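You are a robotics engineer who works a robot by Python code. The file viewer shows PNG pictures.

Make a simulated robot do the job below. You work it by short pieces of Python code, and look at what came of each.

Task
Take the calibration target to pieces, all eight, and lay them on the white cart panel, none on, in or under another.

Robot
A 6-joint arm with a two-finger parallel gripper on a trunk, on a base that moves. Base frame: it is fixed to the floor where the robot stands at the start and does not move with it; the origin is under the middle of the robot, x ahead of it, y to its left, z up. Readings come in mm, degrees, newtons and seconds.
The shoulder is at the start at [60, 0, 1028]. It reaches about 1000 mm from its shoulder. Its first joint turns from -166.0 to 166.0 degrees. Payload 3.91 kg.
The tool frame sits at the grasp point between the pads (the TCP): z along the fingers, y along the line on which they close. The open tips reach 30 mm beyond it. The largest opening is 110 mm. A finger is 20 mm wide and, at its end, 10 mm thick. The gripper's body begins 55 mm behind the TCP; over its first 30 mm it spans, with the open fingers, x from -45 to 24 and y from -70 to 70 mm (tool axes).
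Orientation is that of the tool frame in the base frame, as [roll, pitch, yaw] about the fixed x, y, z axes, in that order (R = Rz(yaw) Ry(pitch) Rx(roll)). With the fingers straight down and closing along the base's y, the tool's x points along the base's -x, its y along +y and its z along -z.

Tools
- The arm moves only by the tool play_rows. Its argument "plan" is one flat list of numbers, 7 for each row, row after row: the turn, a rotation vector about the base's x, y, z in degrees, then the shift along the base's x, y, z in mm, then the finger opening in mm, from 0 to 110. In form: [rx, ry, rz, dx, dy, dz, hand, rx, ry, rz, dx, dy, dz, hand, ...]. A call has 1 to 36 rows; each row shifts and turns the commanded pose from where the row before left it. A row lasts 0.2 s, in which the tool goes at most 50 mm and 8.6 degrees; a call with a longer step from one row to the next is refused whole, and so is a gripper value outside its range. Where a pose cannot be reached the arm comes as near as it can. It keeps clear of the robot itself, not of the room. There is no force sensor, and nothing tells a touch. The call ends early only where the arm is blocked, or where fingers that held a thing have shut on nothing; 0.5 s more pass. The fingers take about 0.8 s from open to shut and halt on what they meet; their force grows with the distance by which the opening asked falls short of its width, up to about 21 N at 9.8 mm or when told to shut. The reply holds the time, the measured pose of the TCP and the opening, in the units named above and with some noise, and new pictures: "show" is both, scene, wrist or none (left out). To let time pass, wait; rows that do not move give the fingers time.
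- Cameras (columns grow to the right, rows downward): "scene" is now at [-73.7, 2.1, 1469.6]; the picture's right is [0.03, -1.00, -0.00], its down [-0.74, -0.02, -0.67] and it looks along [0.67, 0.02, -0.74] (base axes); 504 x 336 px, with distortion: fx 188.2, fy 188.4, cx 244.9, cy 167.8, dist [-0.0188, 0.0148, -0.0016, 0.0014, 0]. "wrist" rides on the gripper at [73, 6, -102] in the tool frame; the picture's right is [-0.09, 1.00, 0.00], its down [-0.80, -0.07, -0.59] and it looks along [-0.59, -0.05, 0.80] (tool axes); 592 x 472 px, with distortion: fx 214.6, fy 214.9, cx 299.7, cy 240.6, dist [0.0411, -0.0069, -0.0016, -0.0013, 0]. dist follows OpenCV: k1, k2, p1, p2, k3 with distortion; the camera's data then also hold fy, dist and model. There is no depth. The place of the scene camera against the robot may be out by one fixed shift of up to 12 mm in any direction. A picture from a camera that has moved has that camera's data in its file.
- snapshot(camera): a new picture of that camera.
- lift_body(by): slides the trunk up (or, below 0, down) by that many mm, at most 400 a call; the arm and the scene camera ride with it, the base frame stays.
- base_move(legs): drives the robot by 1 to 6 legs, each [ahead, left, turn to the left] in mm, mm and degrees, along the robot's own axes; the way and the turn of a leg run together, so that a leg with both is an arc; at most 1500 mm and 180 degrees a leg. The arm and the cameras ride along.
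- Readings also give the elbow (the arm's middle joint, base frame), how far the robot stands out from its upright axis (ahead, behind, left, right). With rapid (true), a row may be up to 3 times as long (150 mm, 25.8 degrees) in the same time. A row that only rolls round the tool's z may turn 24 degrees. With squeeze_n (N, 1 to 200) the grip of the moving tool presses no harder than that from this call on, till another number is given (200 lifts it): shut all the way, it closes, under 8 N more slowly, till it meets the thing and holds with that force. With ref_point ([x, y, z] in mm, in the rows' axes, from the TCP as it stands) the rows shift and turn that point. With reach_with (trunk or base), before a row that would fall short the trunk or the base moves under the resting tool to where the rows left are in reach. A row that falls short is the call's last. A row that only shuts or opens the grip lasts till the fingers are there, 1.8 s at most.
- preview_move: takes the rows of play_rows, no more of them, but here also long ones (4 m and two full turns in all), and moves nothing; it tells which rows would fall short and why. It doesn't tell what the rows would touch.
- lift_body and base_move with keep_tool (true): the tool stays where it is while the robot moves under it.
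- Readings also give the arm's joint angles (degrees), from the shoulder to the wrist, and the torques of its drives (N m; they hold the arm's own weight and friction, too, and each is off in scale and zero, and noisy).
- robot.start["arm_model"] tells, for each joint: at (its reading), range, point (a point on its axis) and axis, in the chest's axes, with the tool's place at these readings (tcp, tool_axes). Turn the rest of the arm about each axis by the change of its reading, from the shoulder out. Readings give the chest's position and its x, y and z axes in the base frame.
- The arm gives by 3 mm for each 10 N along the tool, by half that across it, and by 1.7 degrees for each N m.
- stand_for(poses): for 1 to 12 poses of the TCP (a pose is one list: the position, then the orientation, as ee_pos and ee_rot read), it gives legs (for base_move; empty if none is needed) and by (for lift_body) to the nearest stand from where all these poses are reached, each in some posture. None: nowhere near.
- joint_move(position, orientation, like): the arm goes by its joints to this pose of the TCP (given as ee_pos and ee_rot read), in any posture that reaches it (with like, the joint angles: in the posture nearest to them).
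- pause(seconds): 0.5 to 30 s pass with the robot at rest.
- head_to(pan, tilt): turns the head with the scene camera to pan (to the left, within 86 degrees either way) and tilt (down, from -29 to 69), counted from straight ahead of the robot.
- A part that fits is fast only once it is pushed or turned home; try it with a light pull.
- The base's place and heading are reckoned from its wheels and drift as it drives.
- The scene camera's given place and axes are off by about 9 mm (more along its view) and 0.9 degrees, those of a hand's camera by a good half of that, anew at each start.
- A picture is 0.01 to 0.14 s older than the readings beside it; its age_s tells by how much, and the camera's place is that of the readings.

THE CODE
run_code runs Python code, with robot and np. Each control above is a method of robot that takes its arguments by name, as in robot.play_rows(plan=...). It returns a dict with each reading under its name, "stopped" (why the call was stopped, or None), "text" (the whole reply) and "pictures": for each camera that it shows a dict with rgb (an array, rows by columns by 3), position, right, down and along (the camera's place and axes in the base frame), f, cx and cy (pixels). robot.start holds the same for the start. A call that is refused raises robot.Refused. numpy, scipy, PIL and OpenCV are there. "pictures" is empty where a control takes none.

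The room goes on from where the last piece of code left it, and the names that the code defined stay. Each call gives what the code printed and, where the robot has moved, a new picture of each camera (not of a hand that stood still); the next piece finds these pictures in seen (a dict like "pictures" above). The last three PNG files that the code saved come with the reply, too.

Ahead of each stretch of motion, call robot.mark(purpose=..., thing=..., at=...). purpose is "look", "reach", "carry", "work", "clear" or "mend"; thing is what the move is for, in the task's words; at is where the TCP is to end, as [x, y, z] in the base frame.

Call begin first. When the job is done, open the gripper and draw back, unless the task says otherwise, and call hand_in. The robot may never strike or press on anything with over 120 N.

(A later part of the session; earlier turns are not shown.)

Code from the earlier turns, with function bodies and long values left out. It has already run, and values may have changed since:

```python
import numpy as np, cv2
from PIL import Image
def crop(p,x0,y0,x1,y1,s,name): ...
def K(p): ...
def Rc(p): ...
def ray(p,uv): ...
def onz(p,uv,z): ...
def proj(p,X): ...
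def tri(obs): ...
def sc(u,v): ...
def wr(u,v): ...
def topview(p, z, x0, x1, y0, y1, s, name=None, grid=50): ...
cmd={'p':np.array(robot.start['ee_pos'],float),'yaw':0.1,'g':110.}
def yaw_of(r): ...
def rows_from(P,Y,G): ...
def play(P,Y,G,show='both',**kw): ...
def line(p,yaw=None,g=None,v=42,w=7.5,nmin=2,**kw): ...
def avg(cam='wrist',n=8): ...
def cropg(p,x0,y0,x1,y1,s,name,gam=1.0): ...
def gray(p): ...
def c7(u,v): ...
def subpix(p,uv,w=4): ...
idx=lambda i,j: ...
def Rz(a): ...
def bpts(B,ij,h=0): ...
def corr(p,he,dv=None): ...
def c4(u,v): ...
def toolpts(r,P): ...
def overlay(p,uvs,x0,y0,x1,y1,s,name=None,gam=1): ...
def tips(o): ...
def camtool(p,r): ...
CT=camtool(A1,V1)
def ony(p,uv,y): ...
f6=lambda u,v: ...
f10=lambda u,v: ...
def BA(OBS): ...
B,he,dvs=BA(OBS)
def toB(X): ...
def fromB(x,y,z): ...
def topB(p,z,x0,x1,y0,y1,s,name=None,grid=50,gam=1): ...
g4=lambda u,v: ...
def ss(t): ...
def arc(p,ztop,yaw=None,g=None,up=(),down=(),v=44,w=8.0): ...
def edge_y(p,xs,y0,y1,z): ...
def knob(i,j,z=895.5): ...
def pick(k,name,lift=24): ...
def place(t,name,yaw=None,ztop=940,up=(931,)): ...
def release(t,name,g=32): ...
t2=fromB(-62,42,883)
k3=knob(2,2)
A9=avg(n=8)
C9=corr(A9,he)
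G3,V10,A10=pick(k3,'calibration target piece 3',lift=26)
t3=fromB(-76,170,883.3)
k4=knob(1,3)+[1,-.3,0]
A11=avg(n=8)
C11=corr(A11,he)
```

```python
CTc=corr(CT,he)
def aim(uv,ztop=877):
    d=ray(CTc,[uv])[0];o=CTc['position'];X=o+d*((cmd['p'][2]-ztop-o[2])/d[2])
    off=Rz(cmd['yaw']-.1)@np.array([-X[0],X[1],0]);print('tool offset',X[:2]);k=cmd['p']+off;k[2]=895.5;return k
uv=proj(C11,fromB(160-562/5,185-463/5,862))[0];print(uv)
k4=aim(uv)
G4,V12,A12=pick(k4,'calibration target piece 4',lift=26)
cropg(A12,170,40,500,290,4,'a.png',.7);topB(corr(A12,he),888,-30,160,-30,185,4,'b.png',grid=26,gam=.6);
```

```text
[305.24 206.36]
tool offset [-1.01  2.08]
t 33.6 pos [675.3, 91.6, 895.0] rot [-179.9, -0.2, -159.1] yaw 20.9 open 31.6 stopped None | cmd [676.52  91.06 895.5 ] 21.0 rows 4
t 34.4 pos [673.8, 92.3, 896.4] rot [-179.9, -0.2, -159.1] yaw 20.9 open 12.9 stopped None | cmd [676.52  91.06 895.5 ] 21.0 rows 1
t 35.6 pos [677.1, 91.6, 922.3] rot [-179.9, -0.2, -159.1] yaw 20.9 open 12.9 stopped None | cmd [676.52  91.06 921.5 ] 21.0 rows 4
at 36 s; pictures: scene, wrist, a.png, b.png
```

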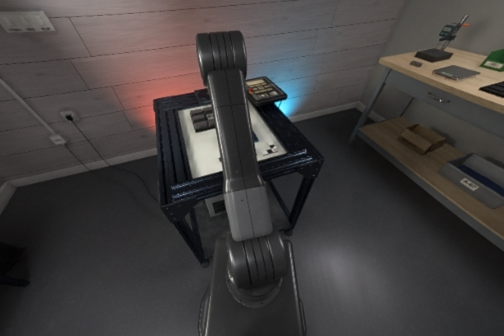

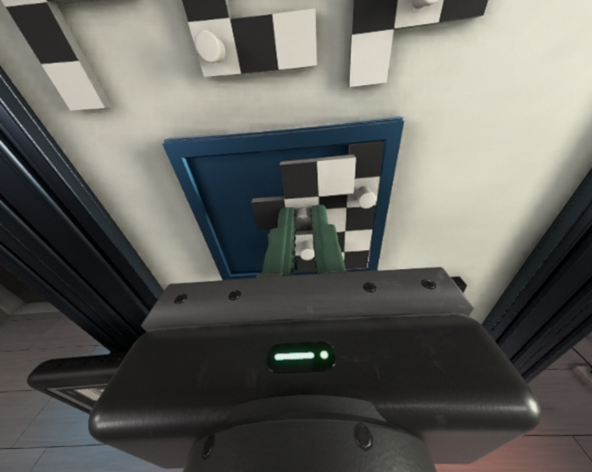

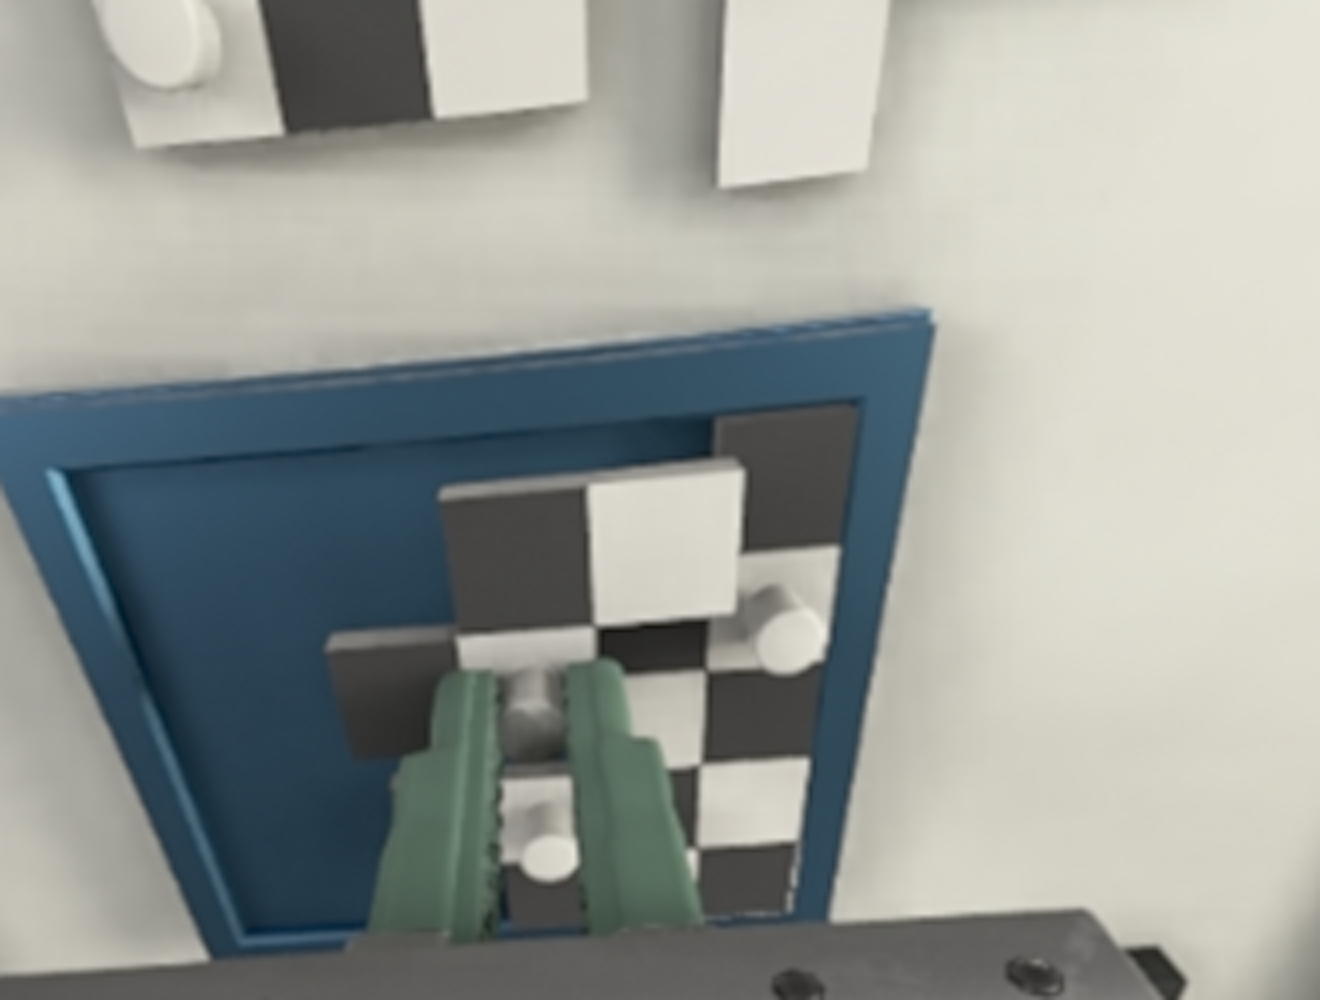

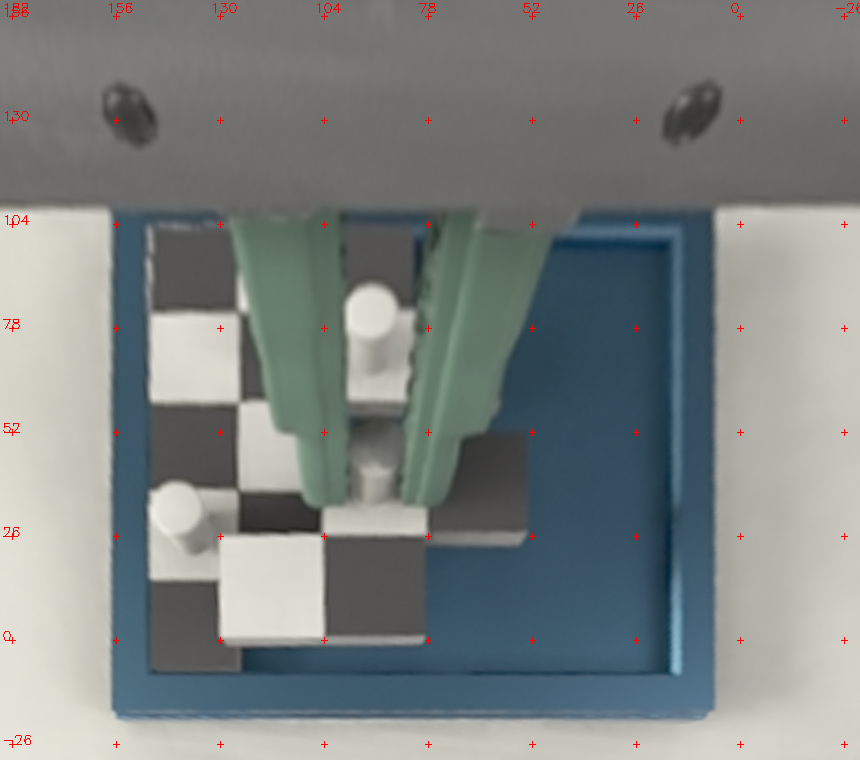

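```python
t4=fromB(-70,271,883.3)
place(t4,'calibration target piece 4',up=(932,))
R4=release(t4,'calibration target piece 4')
k5=knob(1,5)+[1.2,1.2,0]
robot.mark(purpose='reach',thing='calibration target piece 5',at=k5.tolist())
V13=play(*arc(k5,932,up=(894,916),down=(30,)));A13=avg(n=8);C13=corr(A13,he)
overlay(A13,proj(CTc,[[0,0,925.5-877]]),255,160,355,260,10,'b.png',gam=.8);
```

```text
t 38.2 pos [510.8, 220.5, 883.9] rot [-179.8, -0.2, -159.1] yaw 20.9 open 12.9 stopped None | cmd [509.37 219.71 883.3 ] 21.0 rows 12
[0.86, -18.97, -0.52, -4.33, -0.56, 0.13, -0.19]
t 39.0 pos [509.7, 220.0, 882.7] rot [-179.8, -0.3, -159.1] yaw 20.9 open 31.7 stopped None | cmd [509.37 219.71 883.3 ] 21.0 rows 1
[0.24, -20.94, -0.43, -5.62, -0.83, 0.12, -0.07]
t 41.0 pos [659.9, 137.9, 924.2] rot [-179.9, -0.3, -159.0] yaw 21.0 open 31.7 stopped None | cmd [658.12 138.5  925.5 ] 21.0 rows 8
at 41 s; pictures: scene, wrist, a.png, b.png
```

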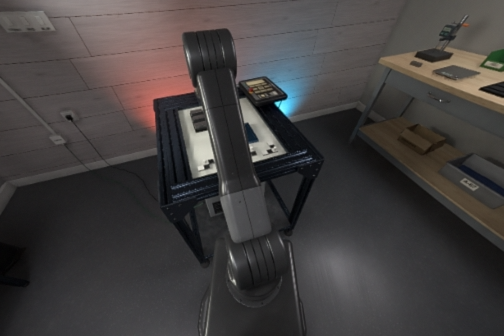

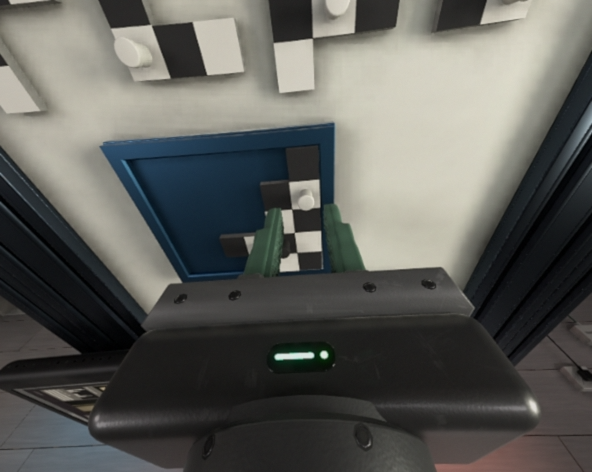

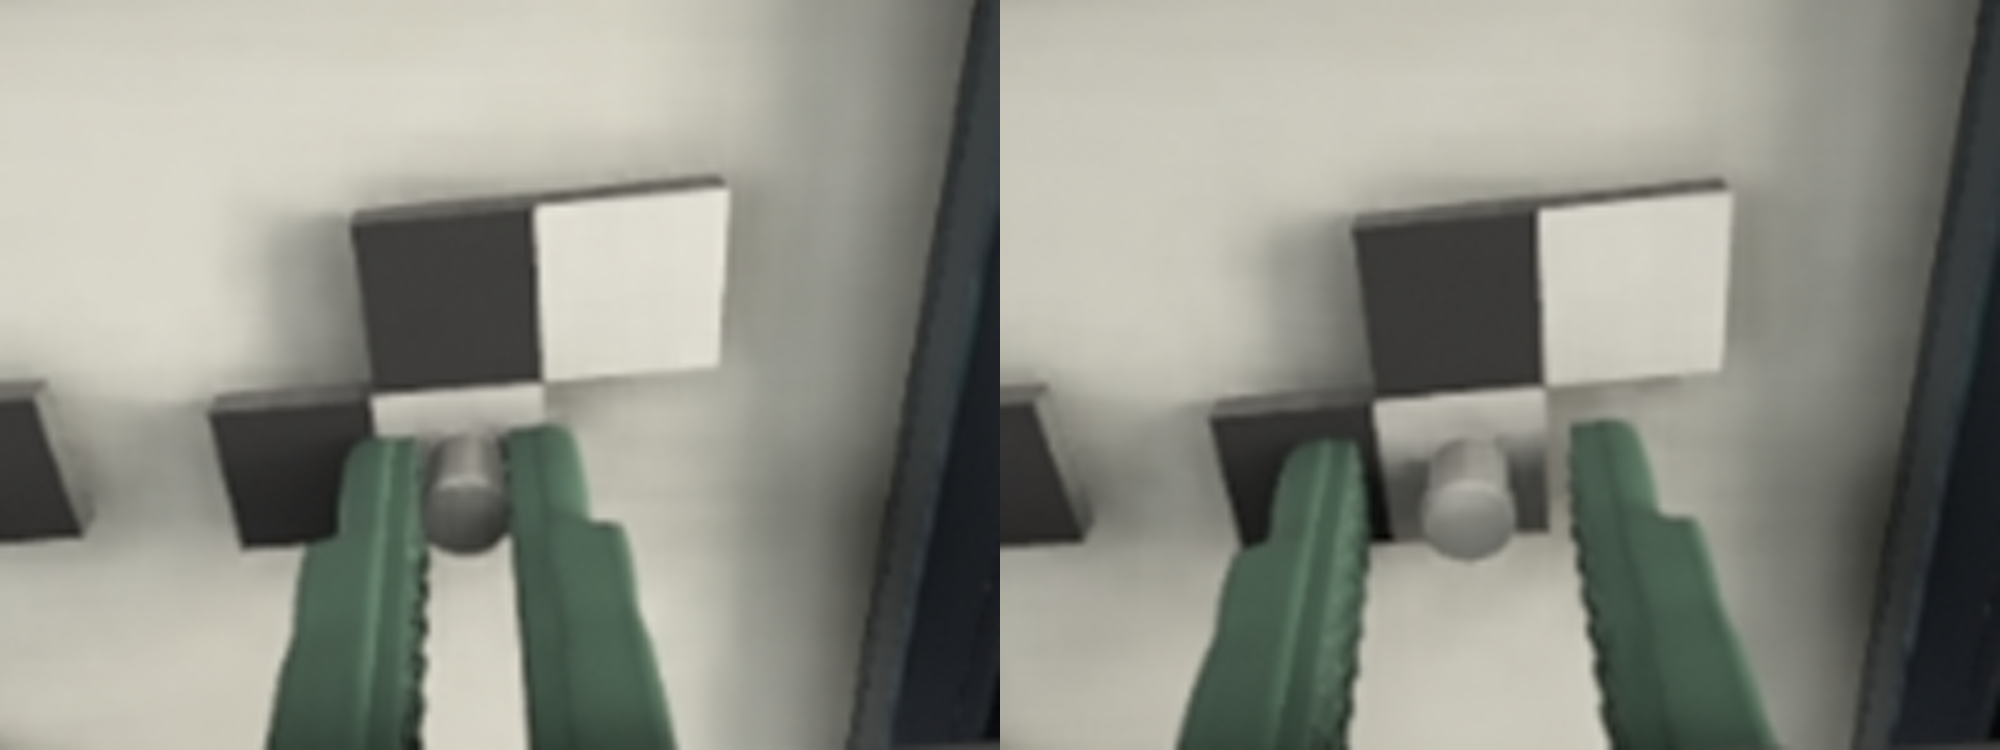

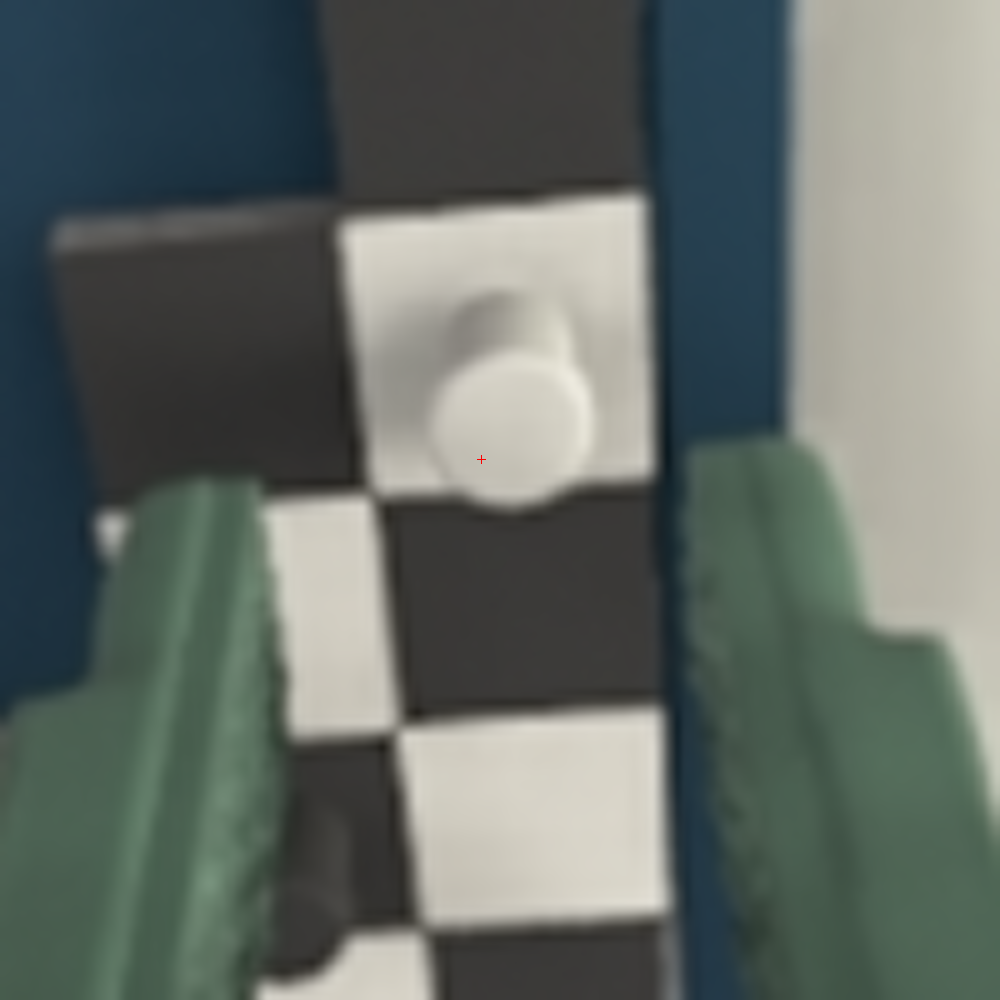

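```python
z10=lambda u,v:[255+(u+.5)/10-.5,160+(v+.5)/10-.5]
k5=aim(z10(512,432))
G5,V14,A14=pick(k5,'calibration target piece 5',lift=26)
cropg(A14,190,110,420,290,6,'a.png',.7);topB(corr(A14,he),888,-30,160,0,215,4,'b.png',grid=26,gam=.6);
```

```text
tool offset [2.29 2.75]
t 42.2 pos [655.3, 141.1, 894.2] rot [-179.8, -0.3, -159.3] yaw 20.7 open 31.7 stopped None | cmd [655.   140.26 895.5 ] 21.0 rows 4
t 43.2 pos [654.5, 140.0, 894.4] rot [179.8, -0.2, -159.0] yaw 21.0 open 12.8 stopped None | cmd [655.   140.26 895.5 ] 21.0 rows 1
t 44.5 pos [654.2, 141.1, 921.6] rot [179.9, -0.2, -159.0] yaw 21.0 open 12.8 stopped None | cmd [655.   140.26 921.5 ] 21.0 rows 4
at 44 s; pictures: scene, wrist, a.png, b.png
```

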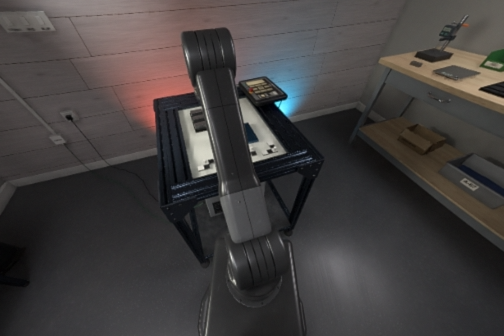

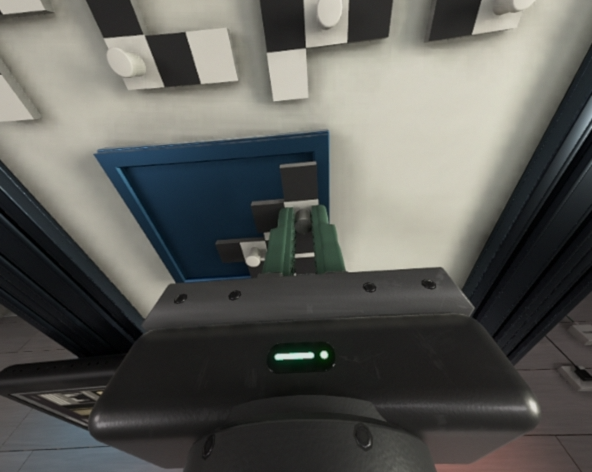

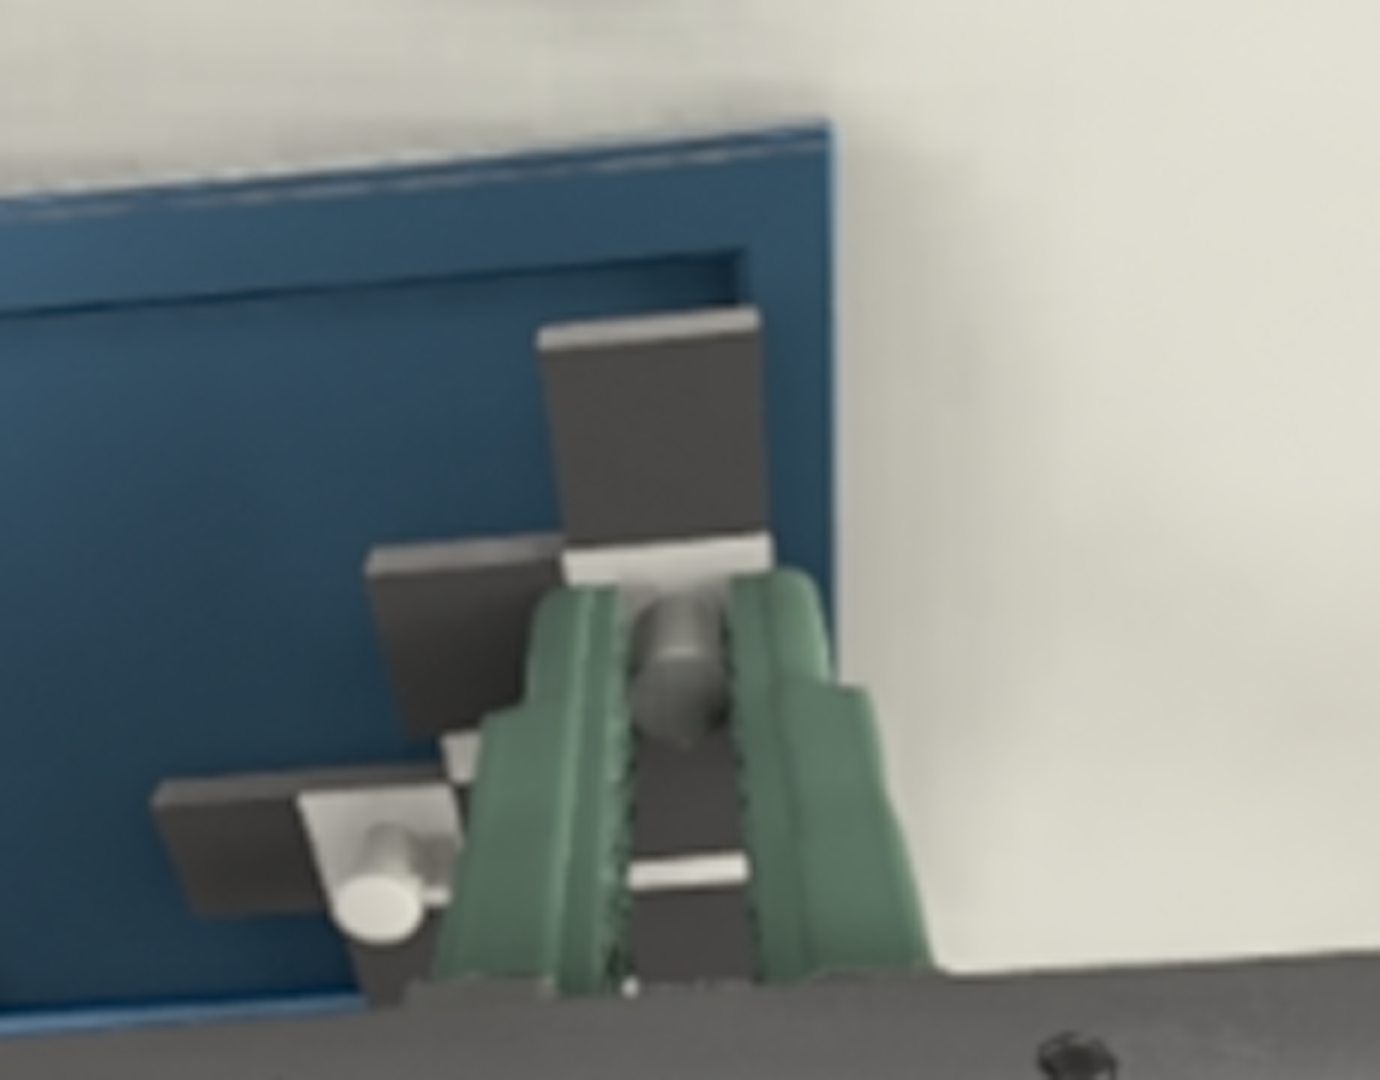

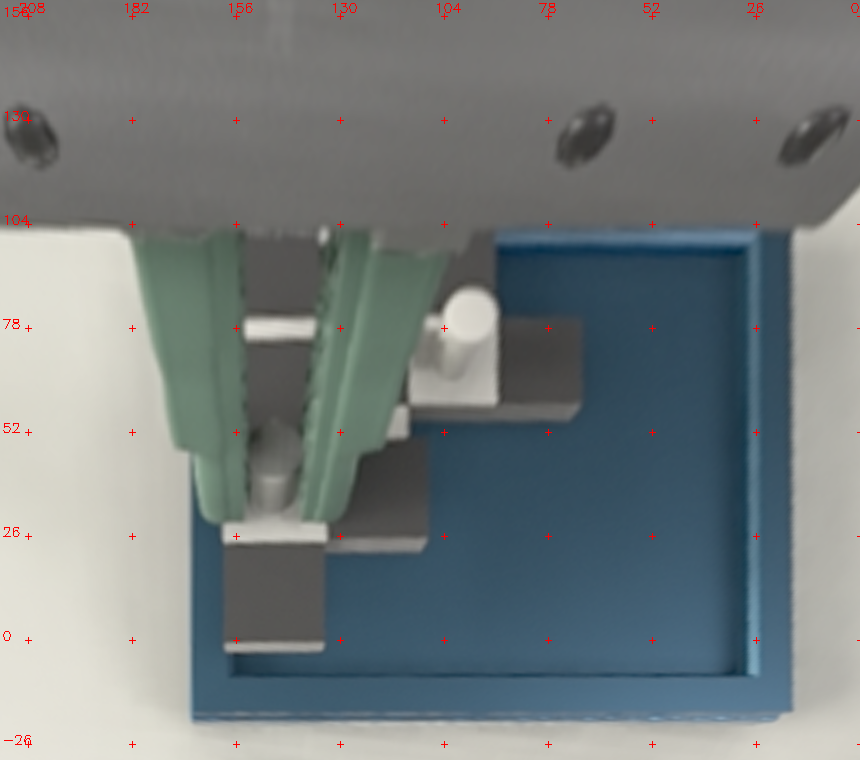

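```python
t5=fromB(12,292,883.6)
place(t5,'calibration target piece 5',ztop=930,up=())
R5=release(t5,'calibration target piece 5')
k6=knob(3,4)+[0,1.2,0]
robot.mark(purpose='reach',thing='calibration target piece 6',at=k6.tolist())
V15=play(*arc(k6,932,yaw=-69,up=(894,916),down=(30,),w=8.4));A15=avg(n=8);C15=corr(A15,he)
overlay(A15,proj(CTc,[[0,0,925.5-877]]),255,130,385,260,10,'b.png',gam=.55);topB(C15,862,30,160,30,185,7,'c.png',grid=26,gam=.55);
```

```text
t 46.6 pos [577.9, 269.0, 883.0] rot [179.9, -0.2, -159.0] yaw 21.0 open 12.8 stopped None | cmd [578.51 268.55 883.6 ] 21.0 rows 9
[-0.05, -23.95, -0.46, -6.4, -0.83, 0.0, -0.07]
t 47.4 pos [577.7, 269.0, 882.9] rot [179.9, -0.3, -159.1] yaw 20.9 open 31.7 stopped None | cmd [578.51 268.55 883.6 ] 21.0 rows 1
[0.54, -23.97, -0.69, -6.55, -0.91, 0.13, -0.08]
t 50.9 pos [712.6, 134.5, 924.5] rot [-179.8, 0.0, 110.9] yaw -69.1 open 31.7 stopped None | cmd [714.37 132.78 925.5 ] -69.0 rows 15
at 51 s; pictures: scene, wrist, a.png, b.png, c.png
```

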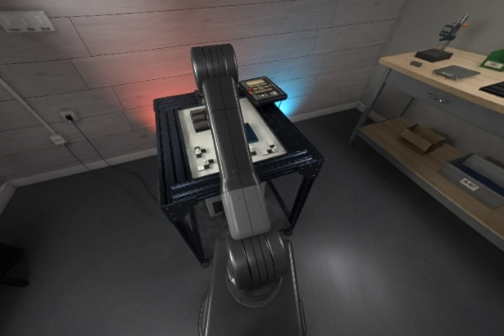

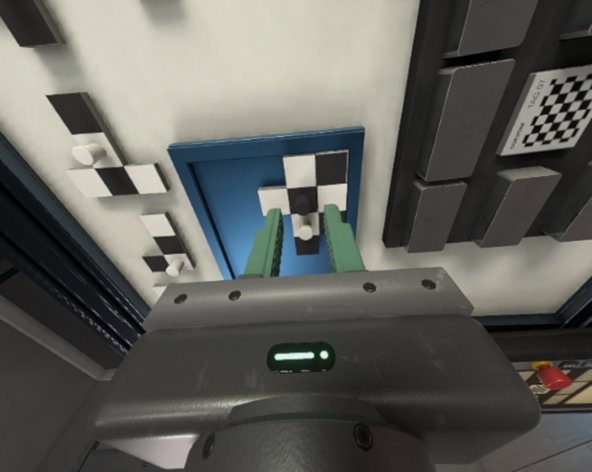

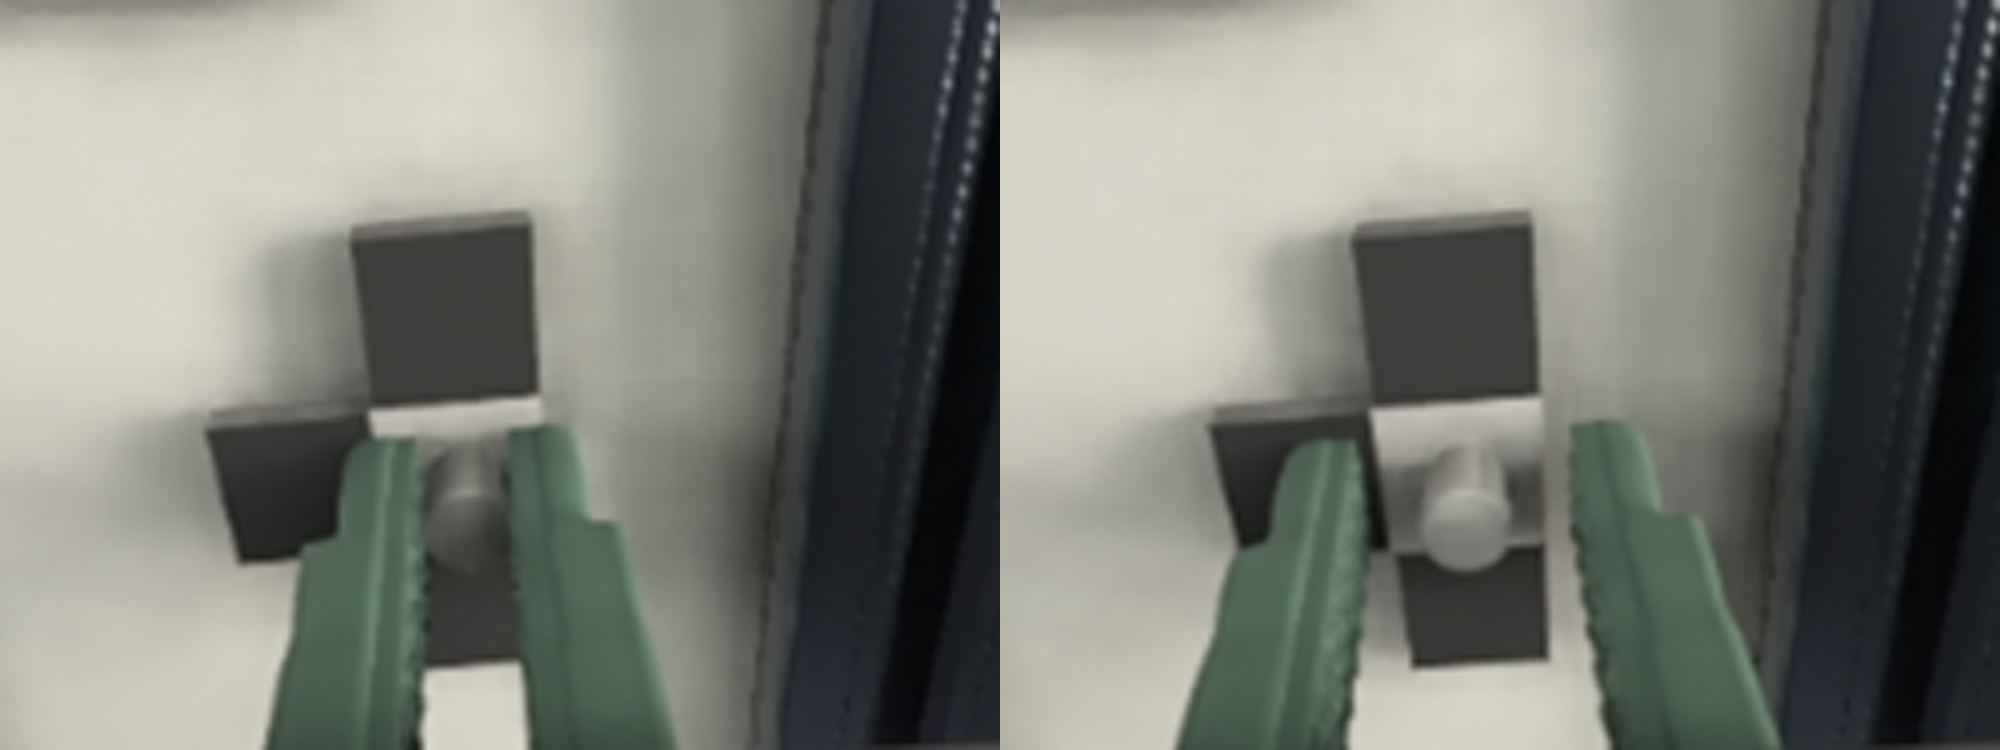

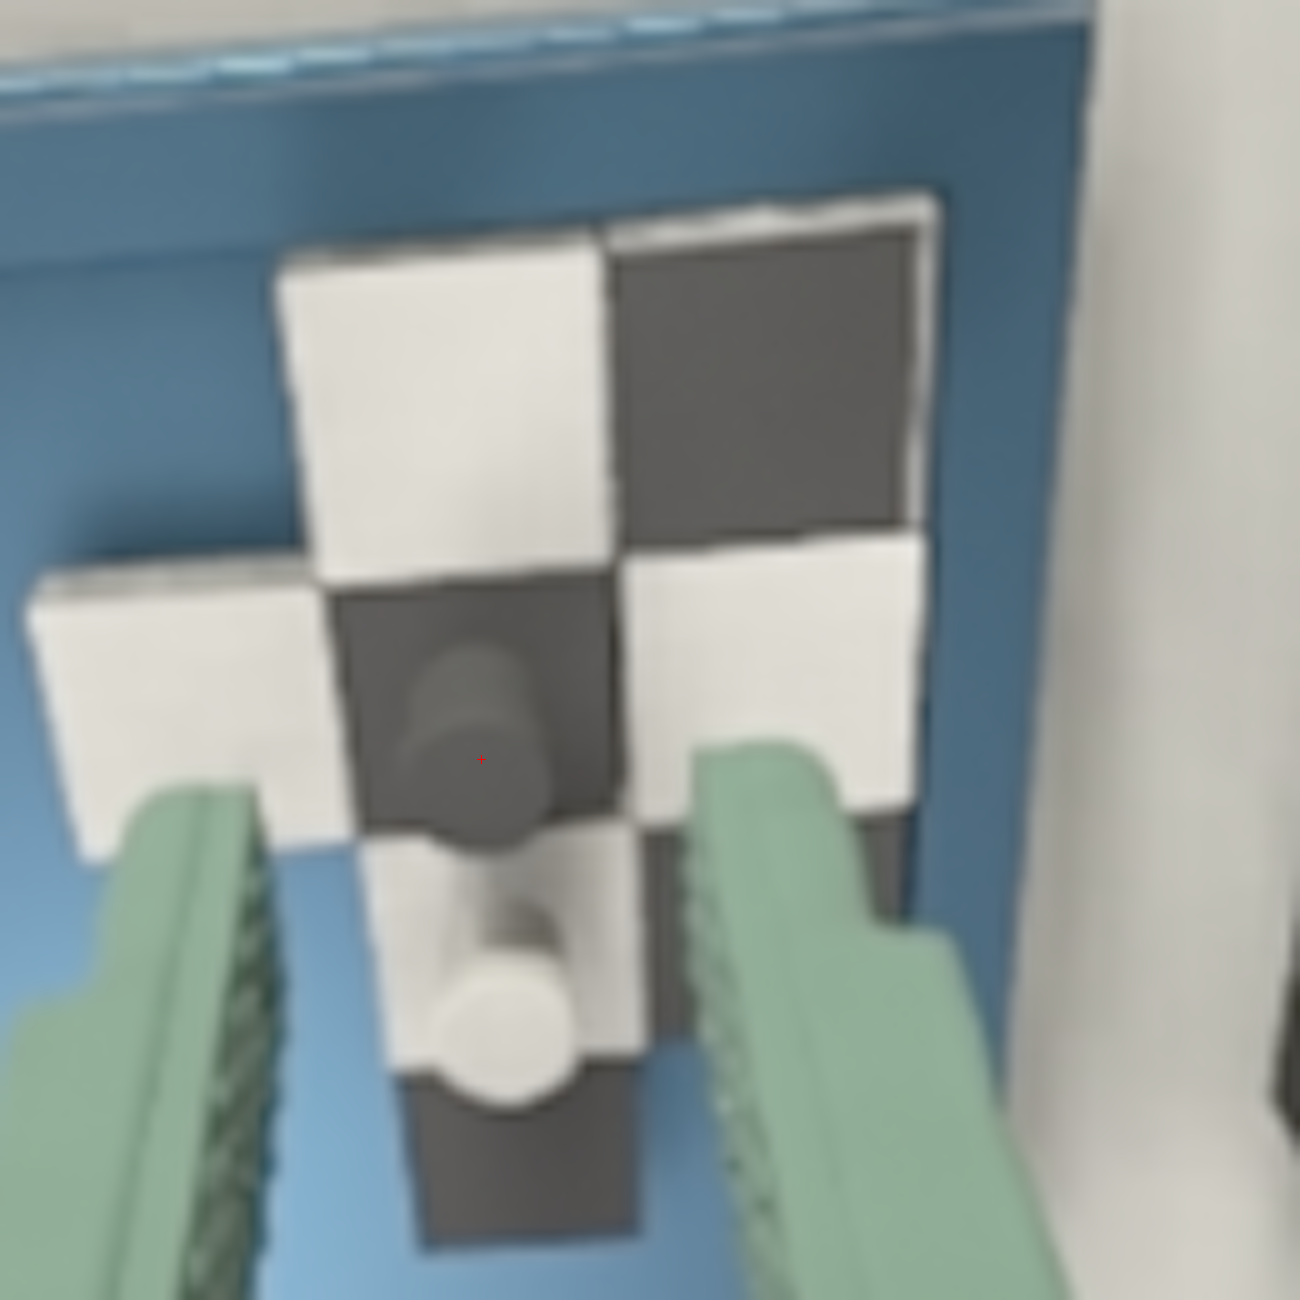

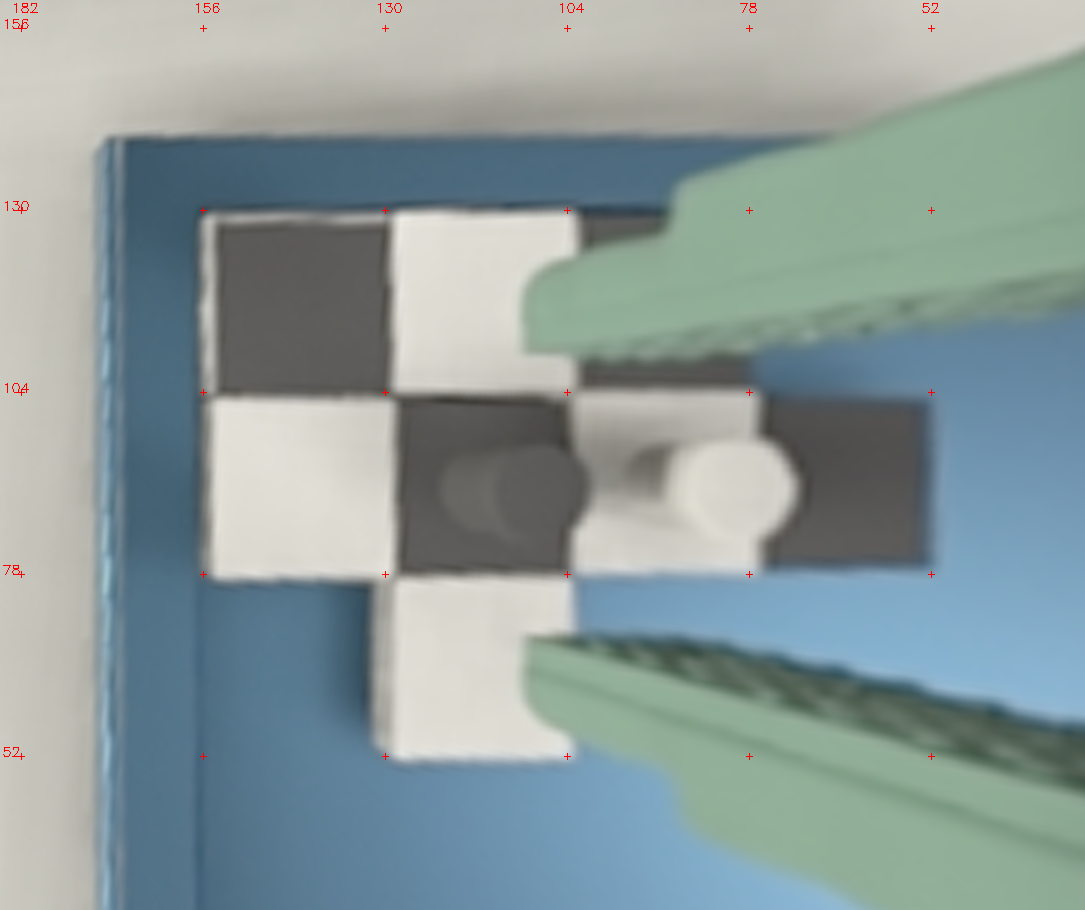

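```python
k6=aim([255+478.5/10-.5,130+783.5/10-.5])
G6,V16,A16=pick(k6,'calibration target piece 6',lift=26)
cropg(A16,220,110,400,280,7,'a.png',.6);topB(corr(A16,he),888,30,160,30,185,6,'b.png',grid=26,gam=.6);
```

```text
tool offset [-2.19 -0.46]
t 52.0 pos [712.8, 130.9, 894.8] rot [-179.8, 0.0, 111.0] yaw -69.0 open 31.7 stopped None | cmd [714.72 130.56 895.5 ] -69.0 rows 4
t 52.8 pos [712.7, 131.4, 894.8] rot [-179.7, 0.0, 111.0] yaw -69.0 open 12.2 stopped None | cmd [714.72 130.56 895.5 ] -69.0 rows 1
t 54.0 pos [712.7, 130.8, 920.8] rot [-179.7, 0.0, 111.0] yaw -69.0 open 12.2 stopped None | cmd [714.72 130.56 921.5 ] -69.0 rows 4
at 54 s; pictures: scene, wrist, a.png, b.png
```

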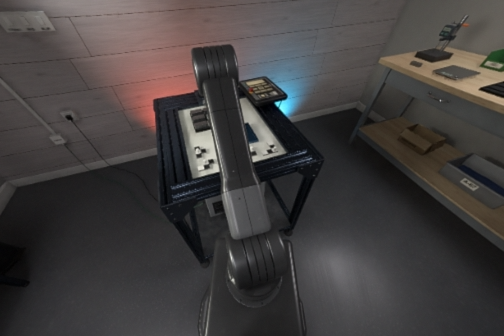

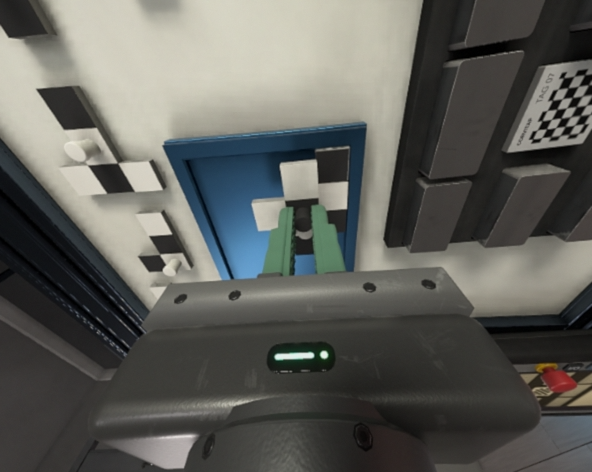

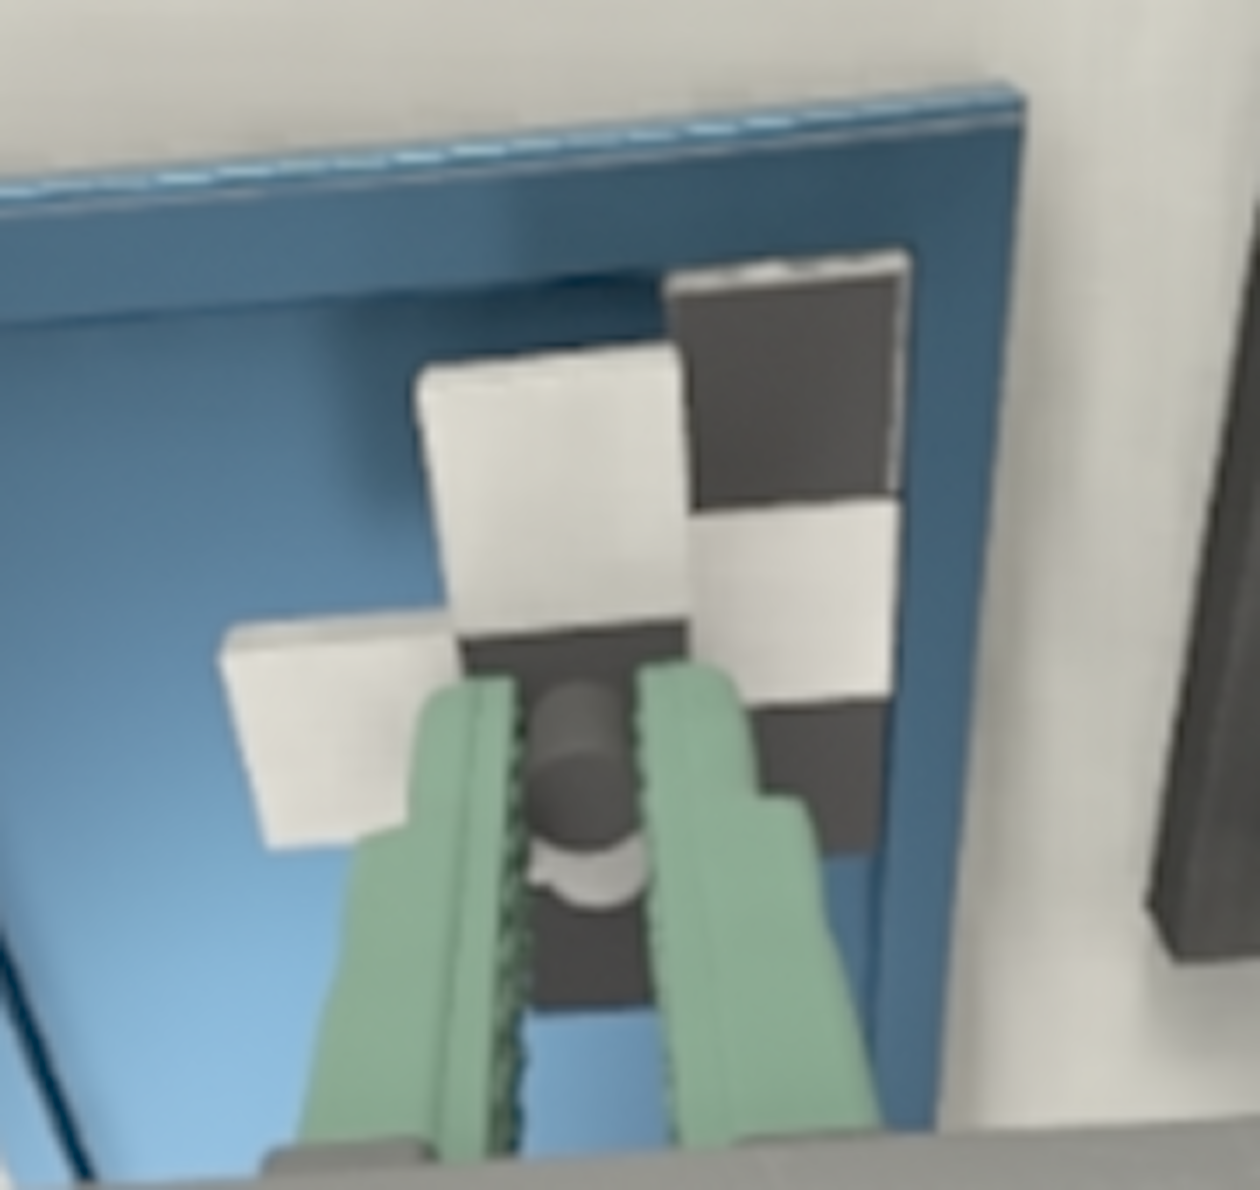

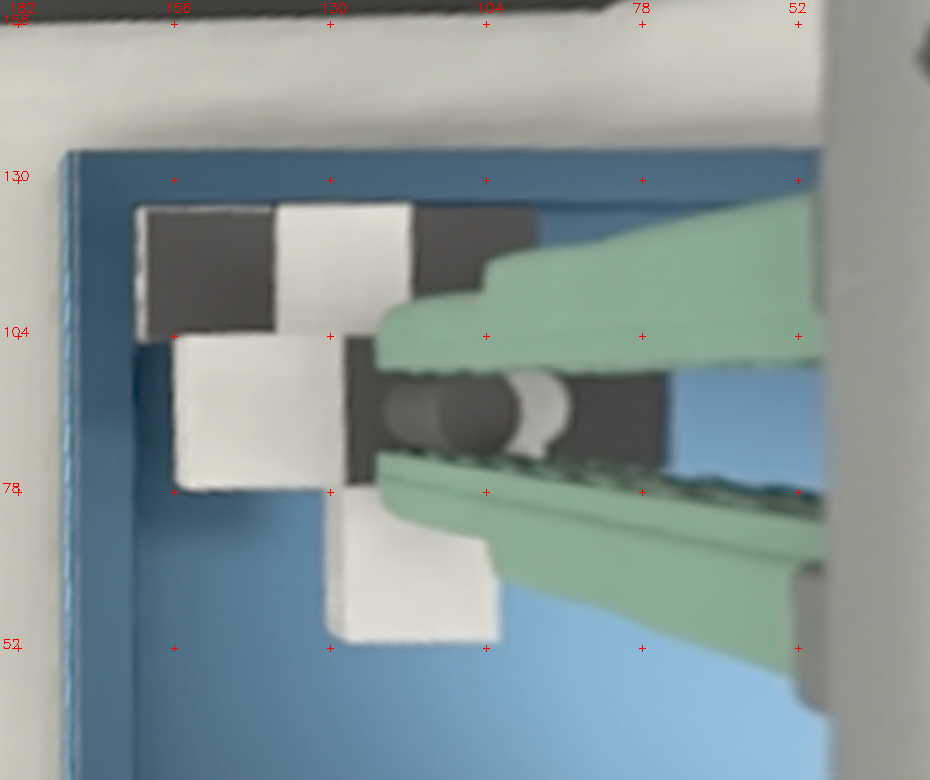

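```python
t6=fromB(54,202,883.6)
place(t6,'calibration target piece 6',ztop=930,up=())
R6=release(t6,'calibration target piece 6')
k7=knob(3,3)+[1.2,-.3,0]
robot.mark(purpose='reach',thing='calibration target piece 7',at=k7.tolist())
V17=play(*arc(k7,930,up=(894,916),down=(30,)));A17=avg(n=8);C17=corr(A17,he)
overlay(A17,proj(CTc,[[0,0,925.5-877]]),255,100,385,260,8,'b.png',gam=.55);topB(C17,862,30,160,30,185,7,'c.png',grid=26,gam=.55);
```

```text
t 56.0 pos [648.0, 199.9, 883.0] rot [-179.7, 0.0, 111.0] yaw -69.0 open 12.2 stopped None | cmd [649.82 199.42 883.6 ] -69.0 rows 8
[0.87, -26.0, -0.45, -6.91, -0.83, 0.05, -0.15]
t 57.1 pos [647.9, 200.1, 883.1] rot [-179.9, 0.1, 111.0] yaw -69.0 open 32.5 stopped None | cmd [649.82 199.42 883.6 ] -69.0 rows 1
[0.36, -26.4, -0.45, -6.41, -0.95, -0.01, -0.1]
t 58.9 pos [725.3, 107.1, 924.5] rot [-179.8, 0.0, 111.0] yaw -69.0 open 32.5 stopped None | cmd [724.76 107.15 925.5 ] -69.0 rows 7
at 59 s; pictures: scene, wrist, a.png, b.png, c.png
```

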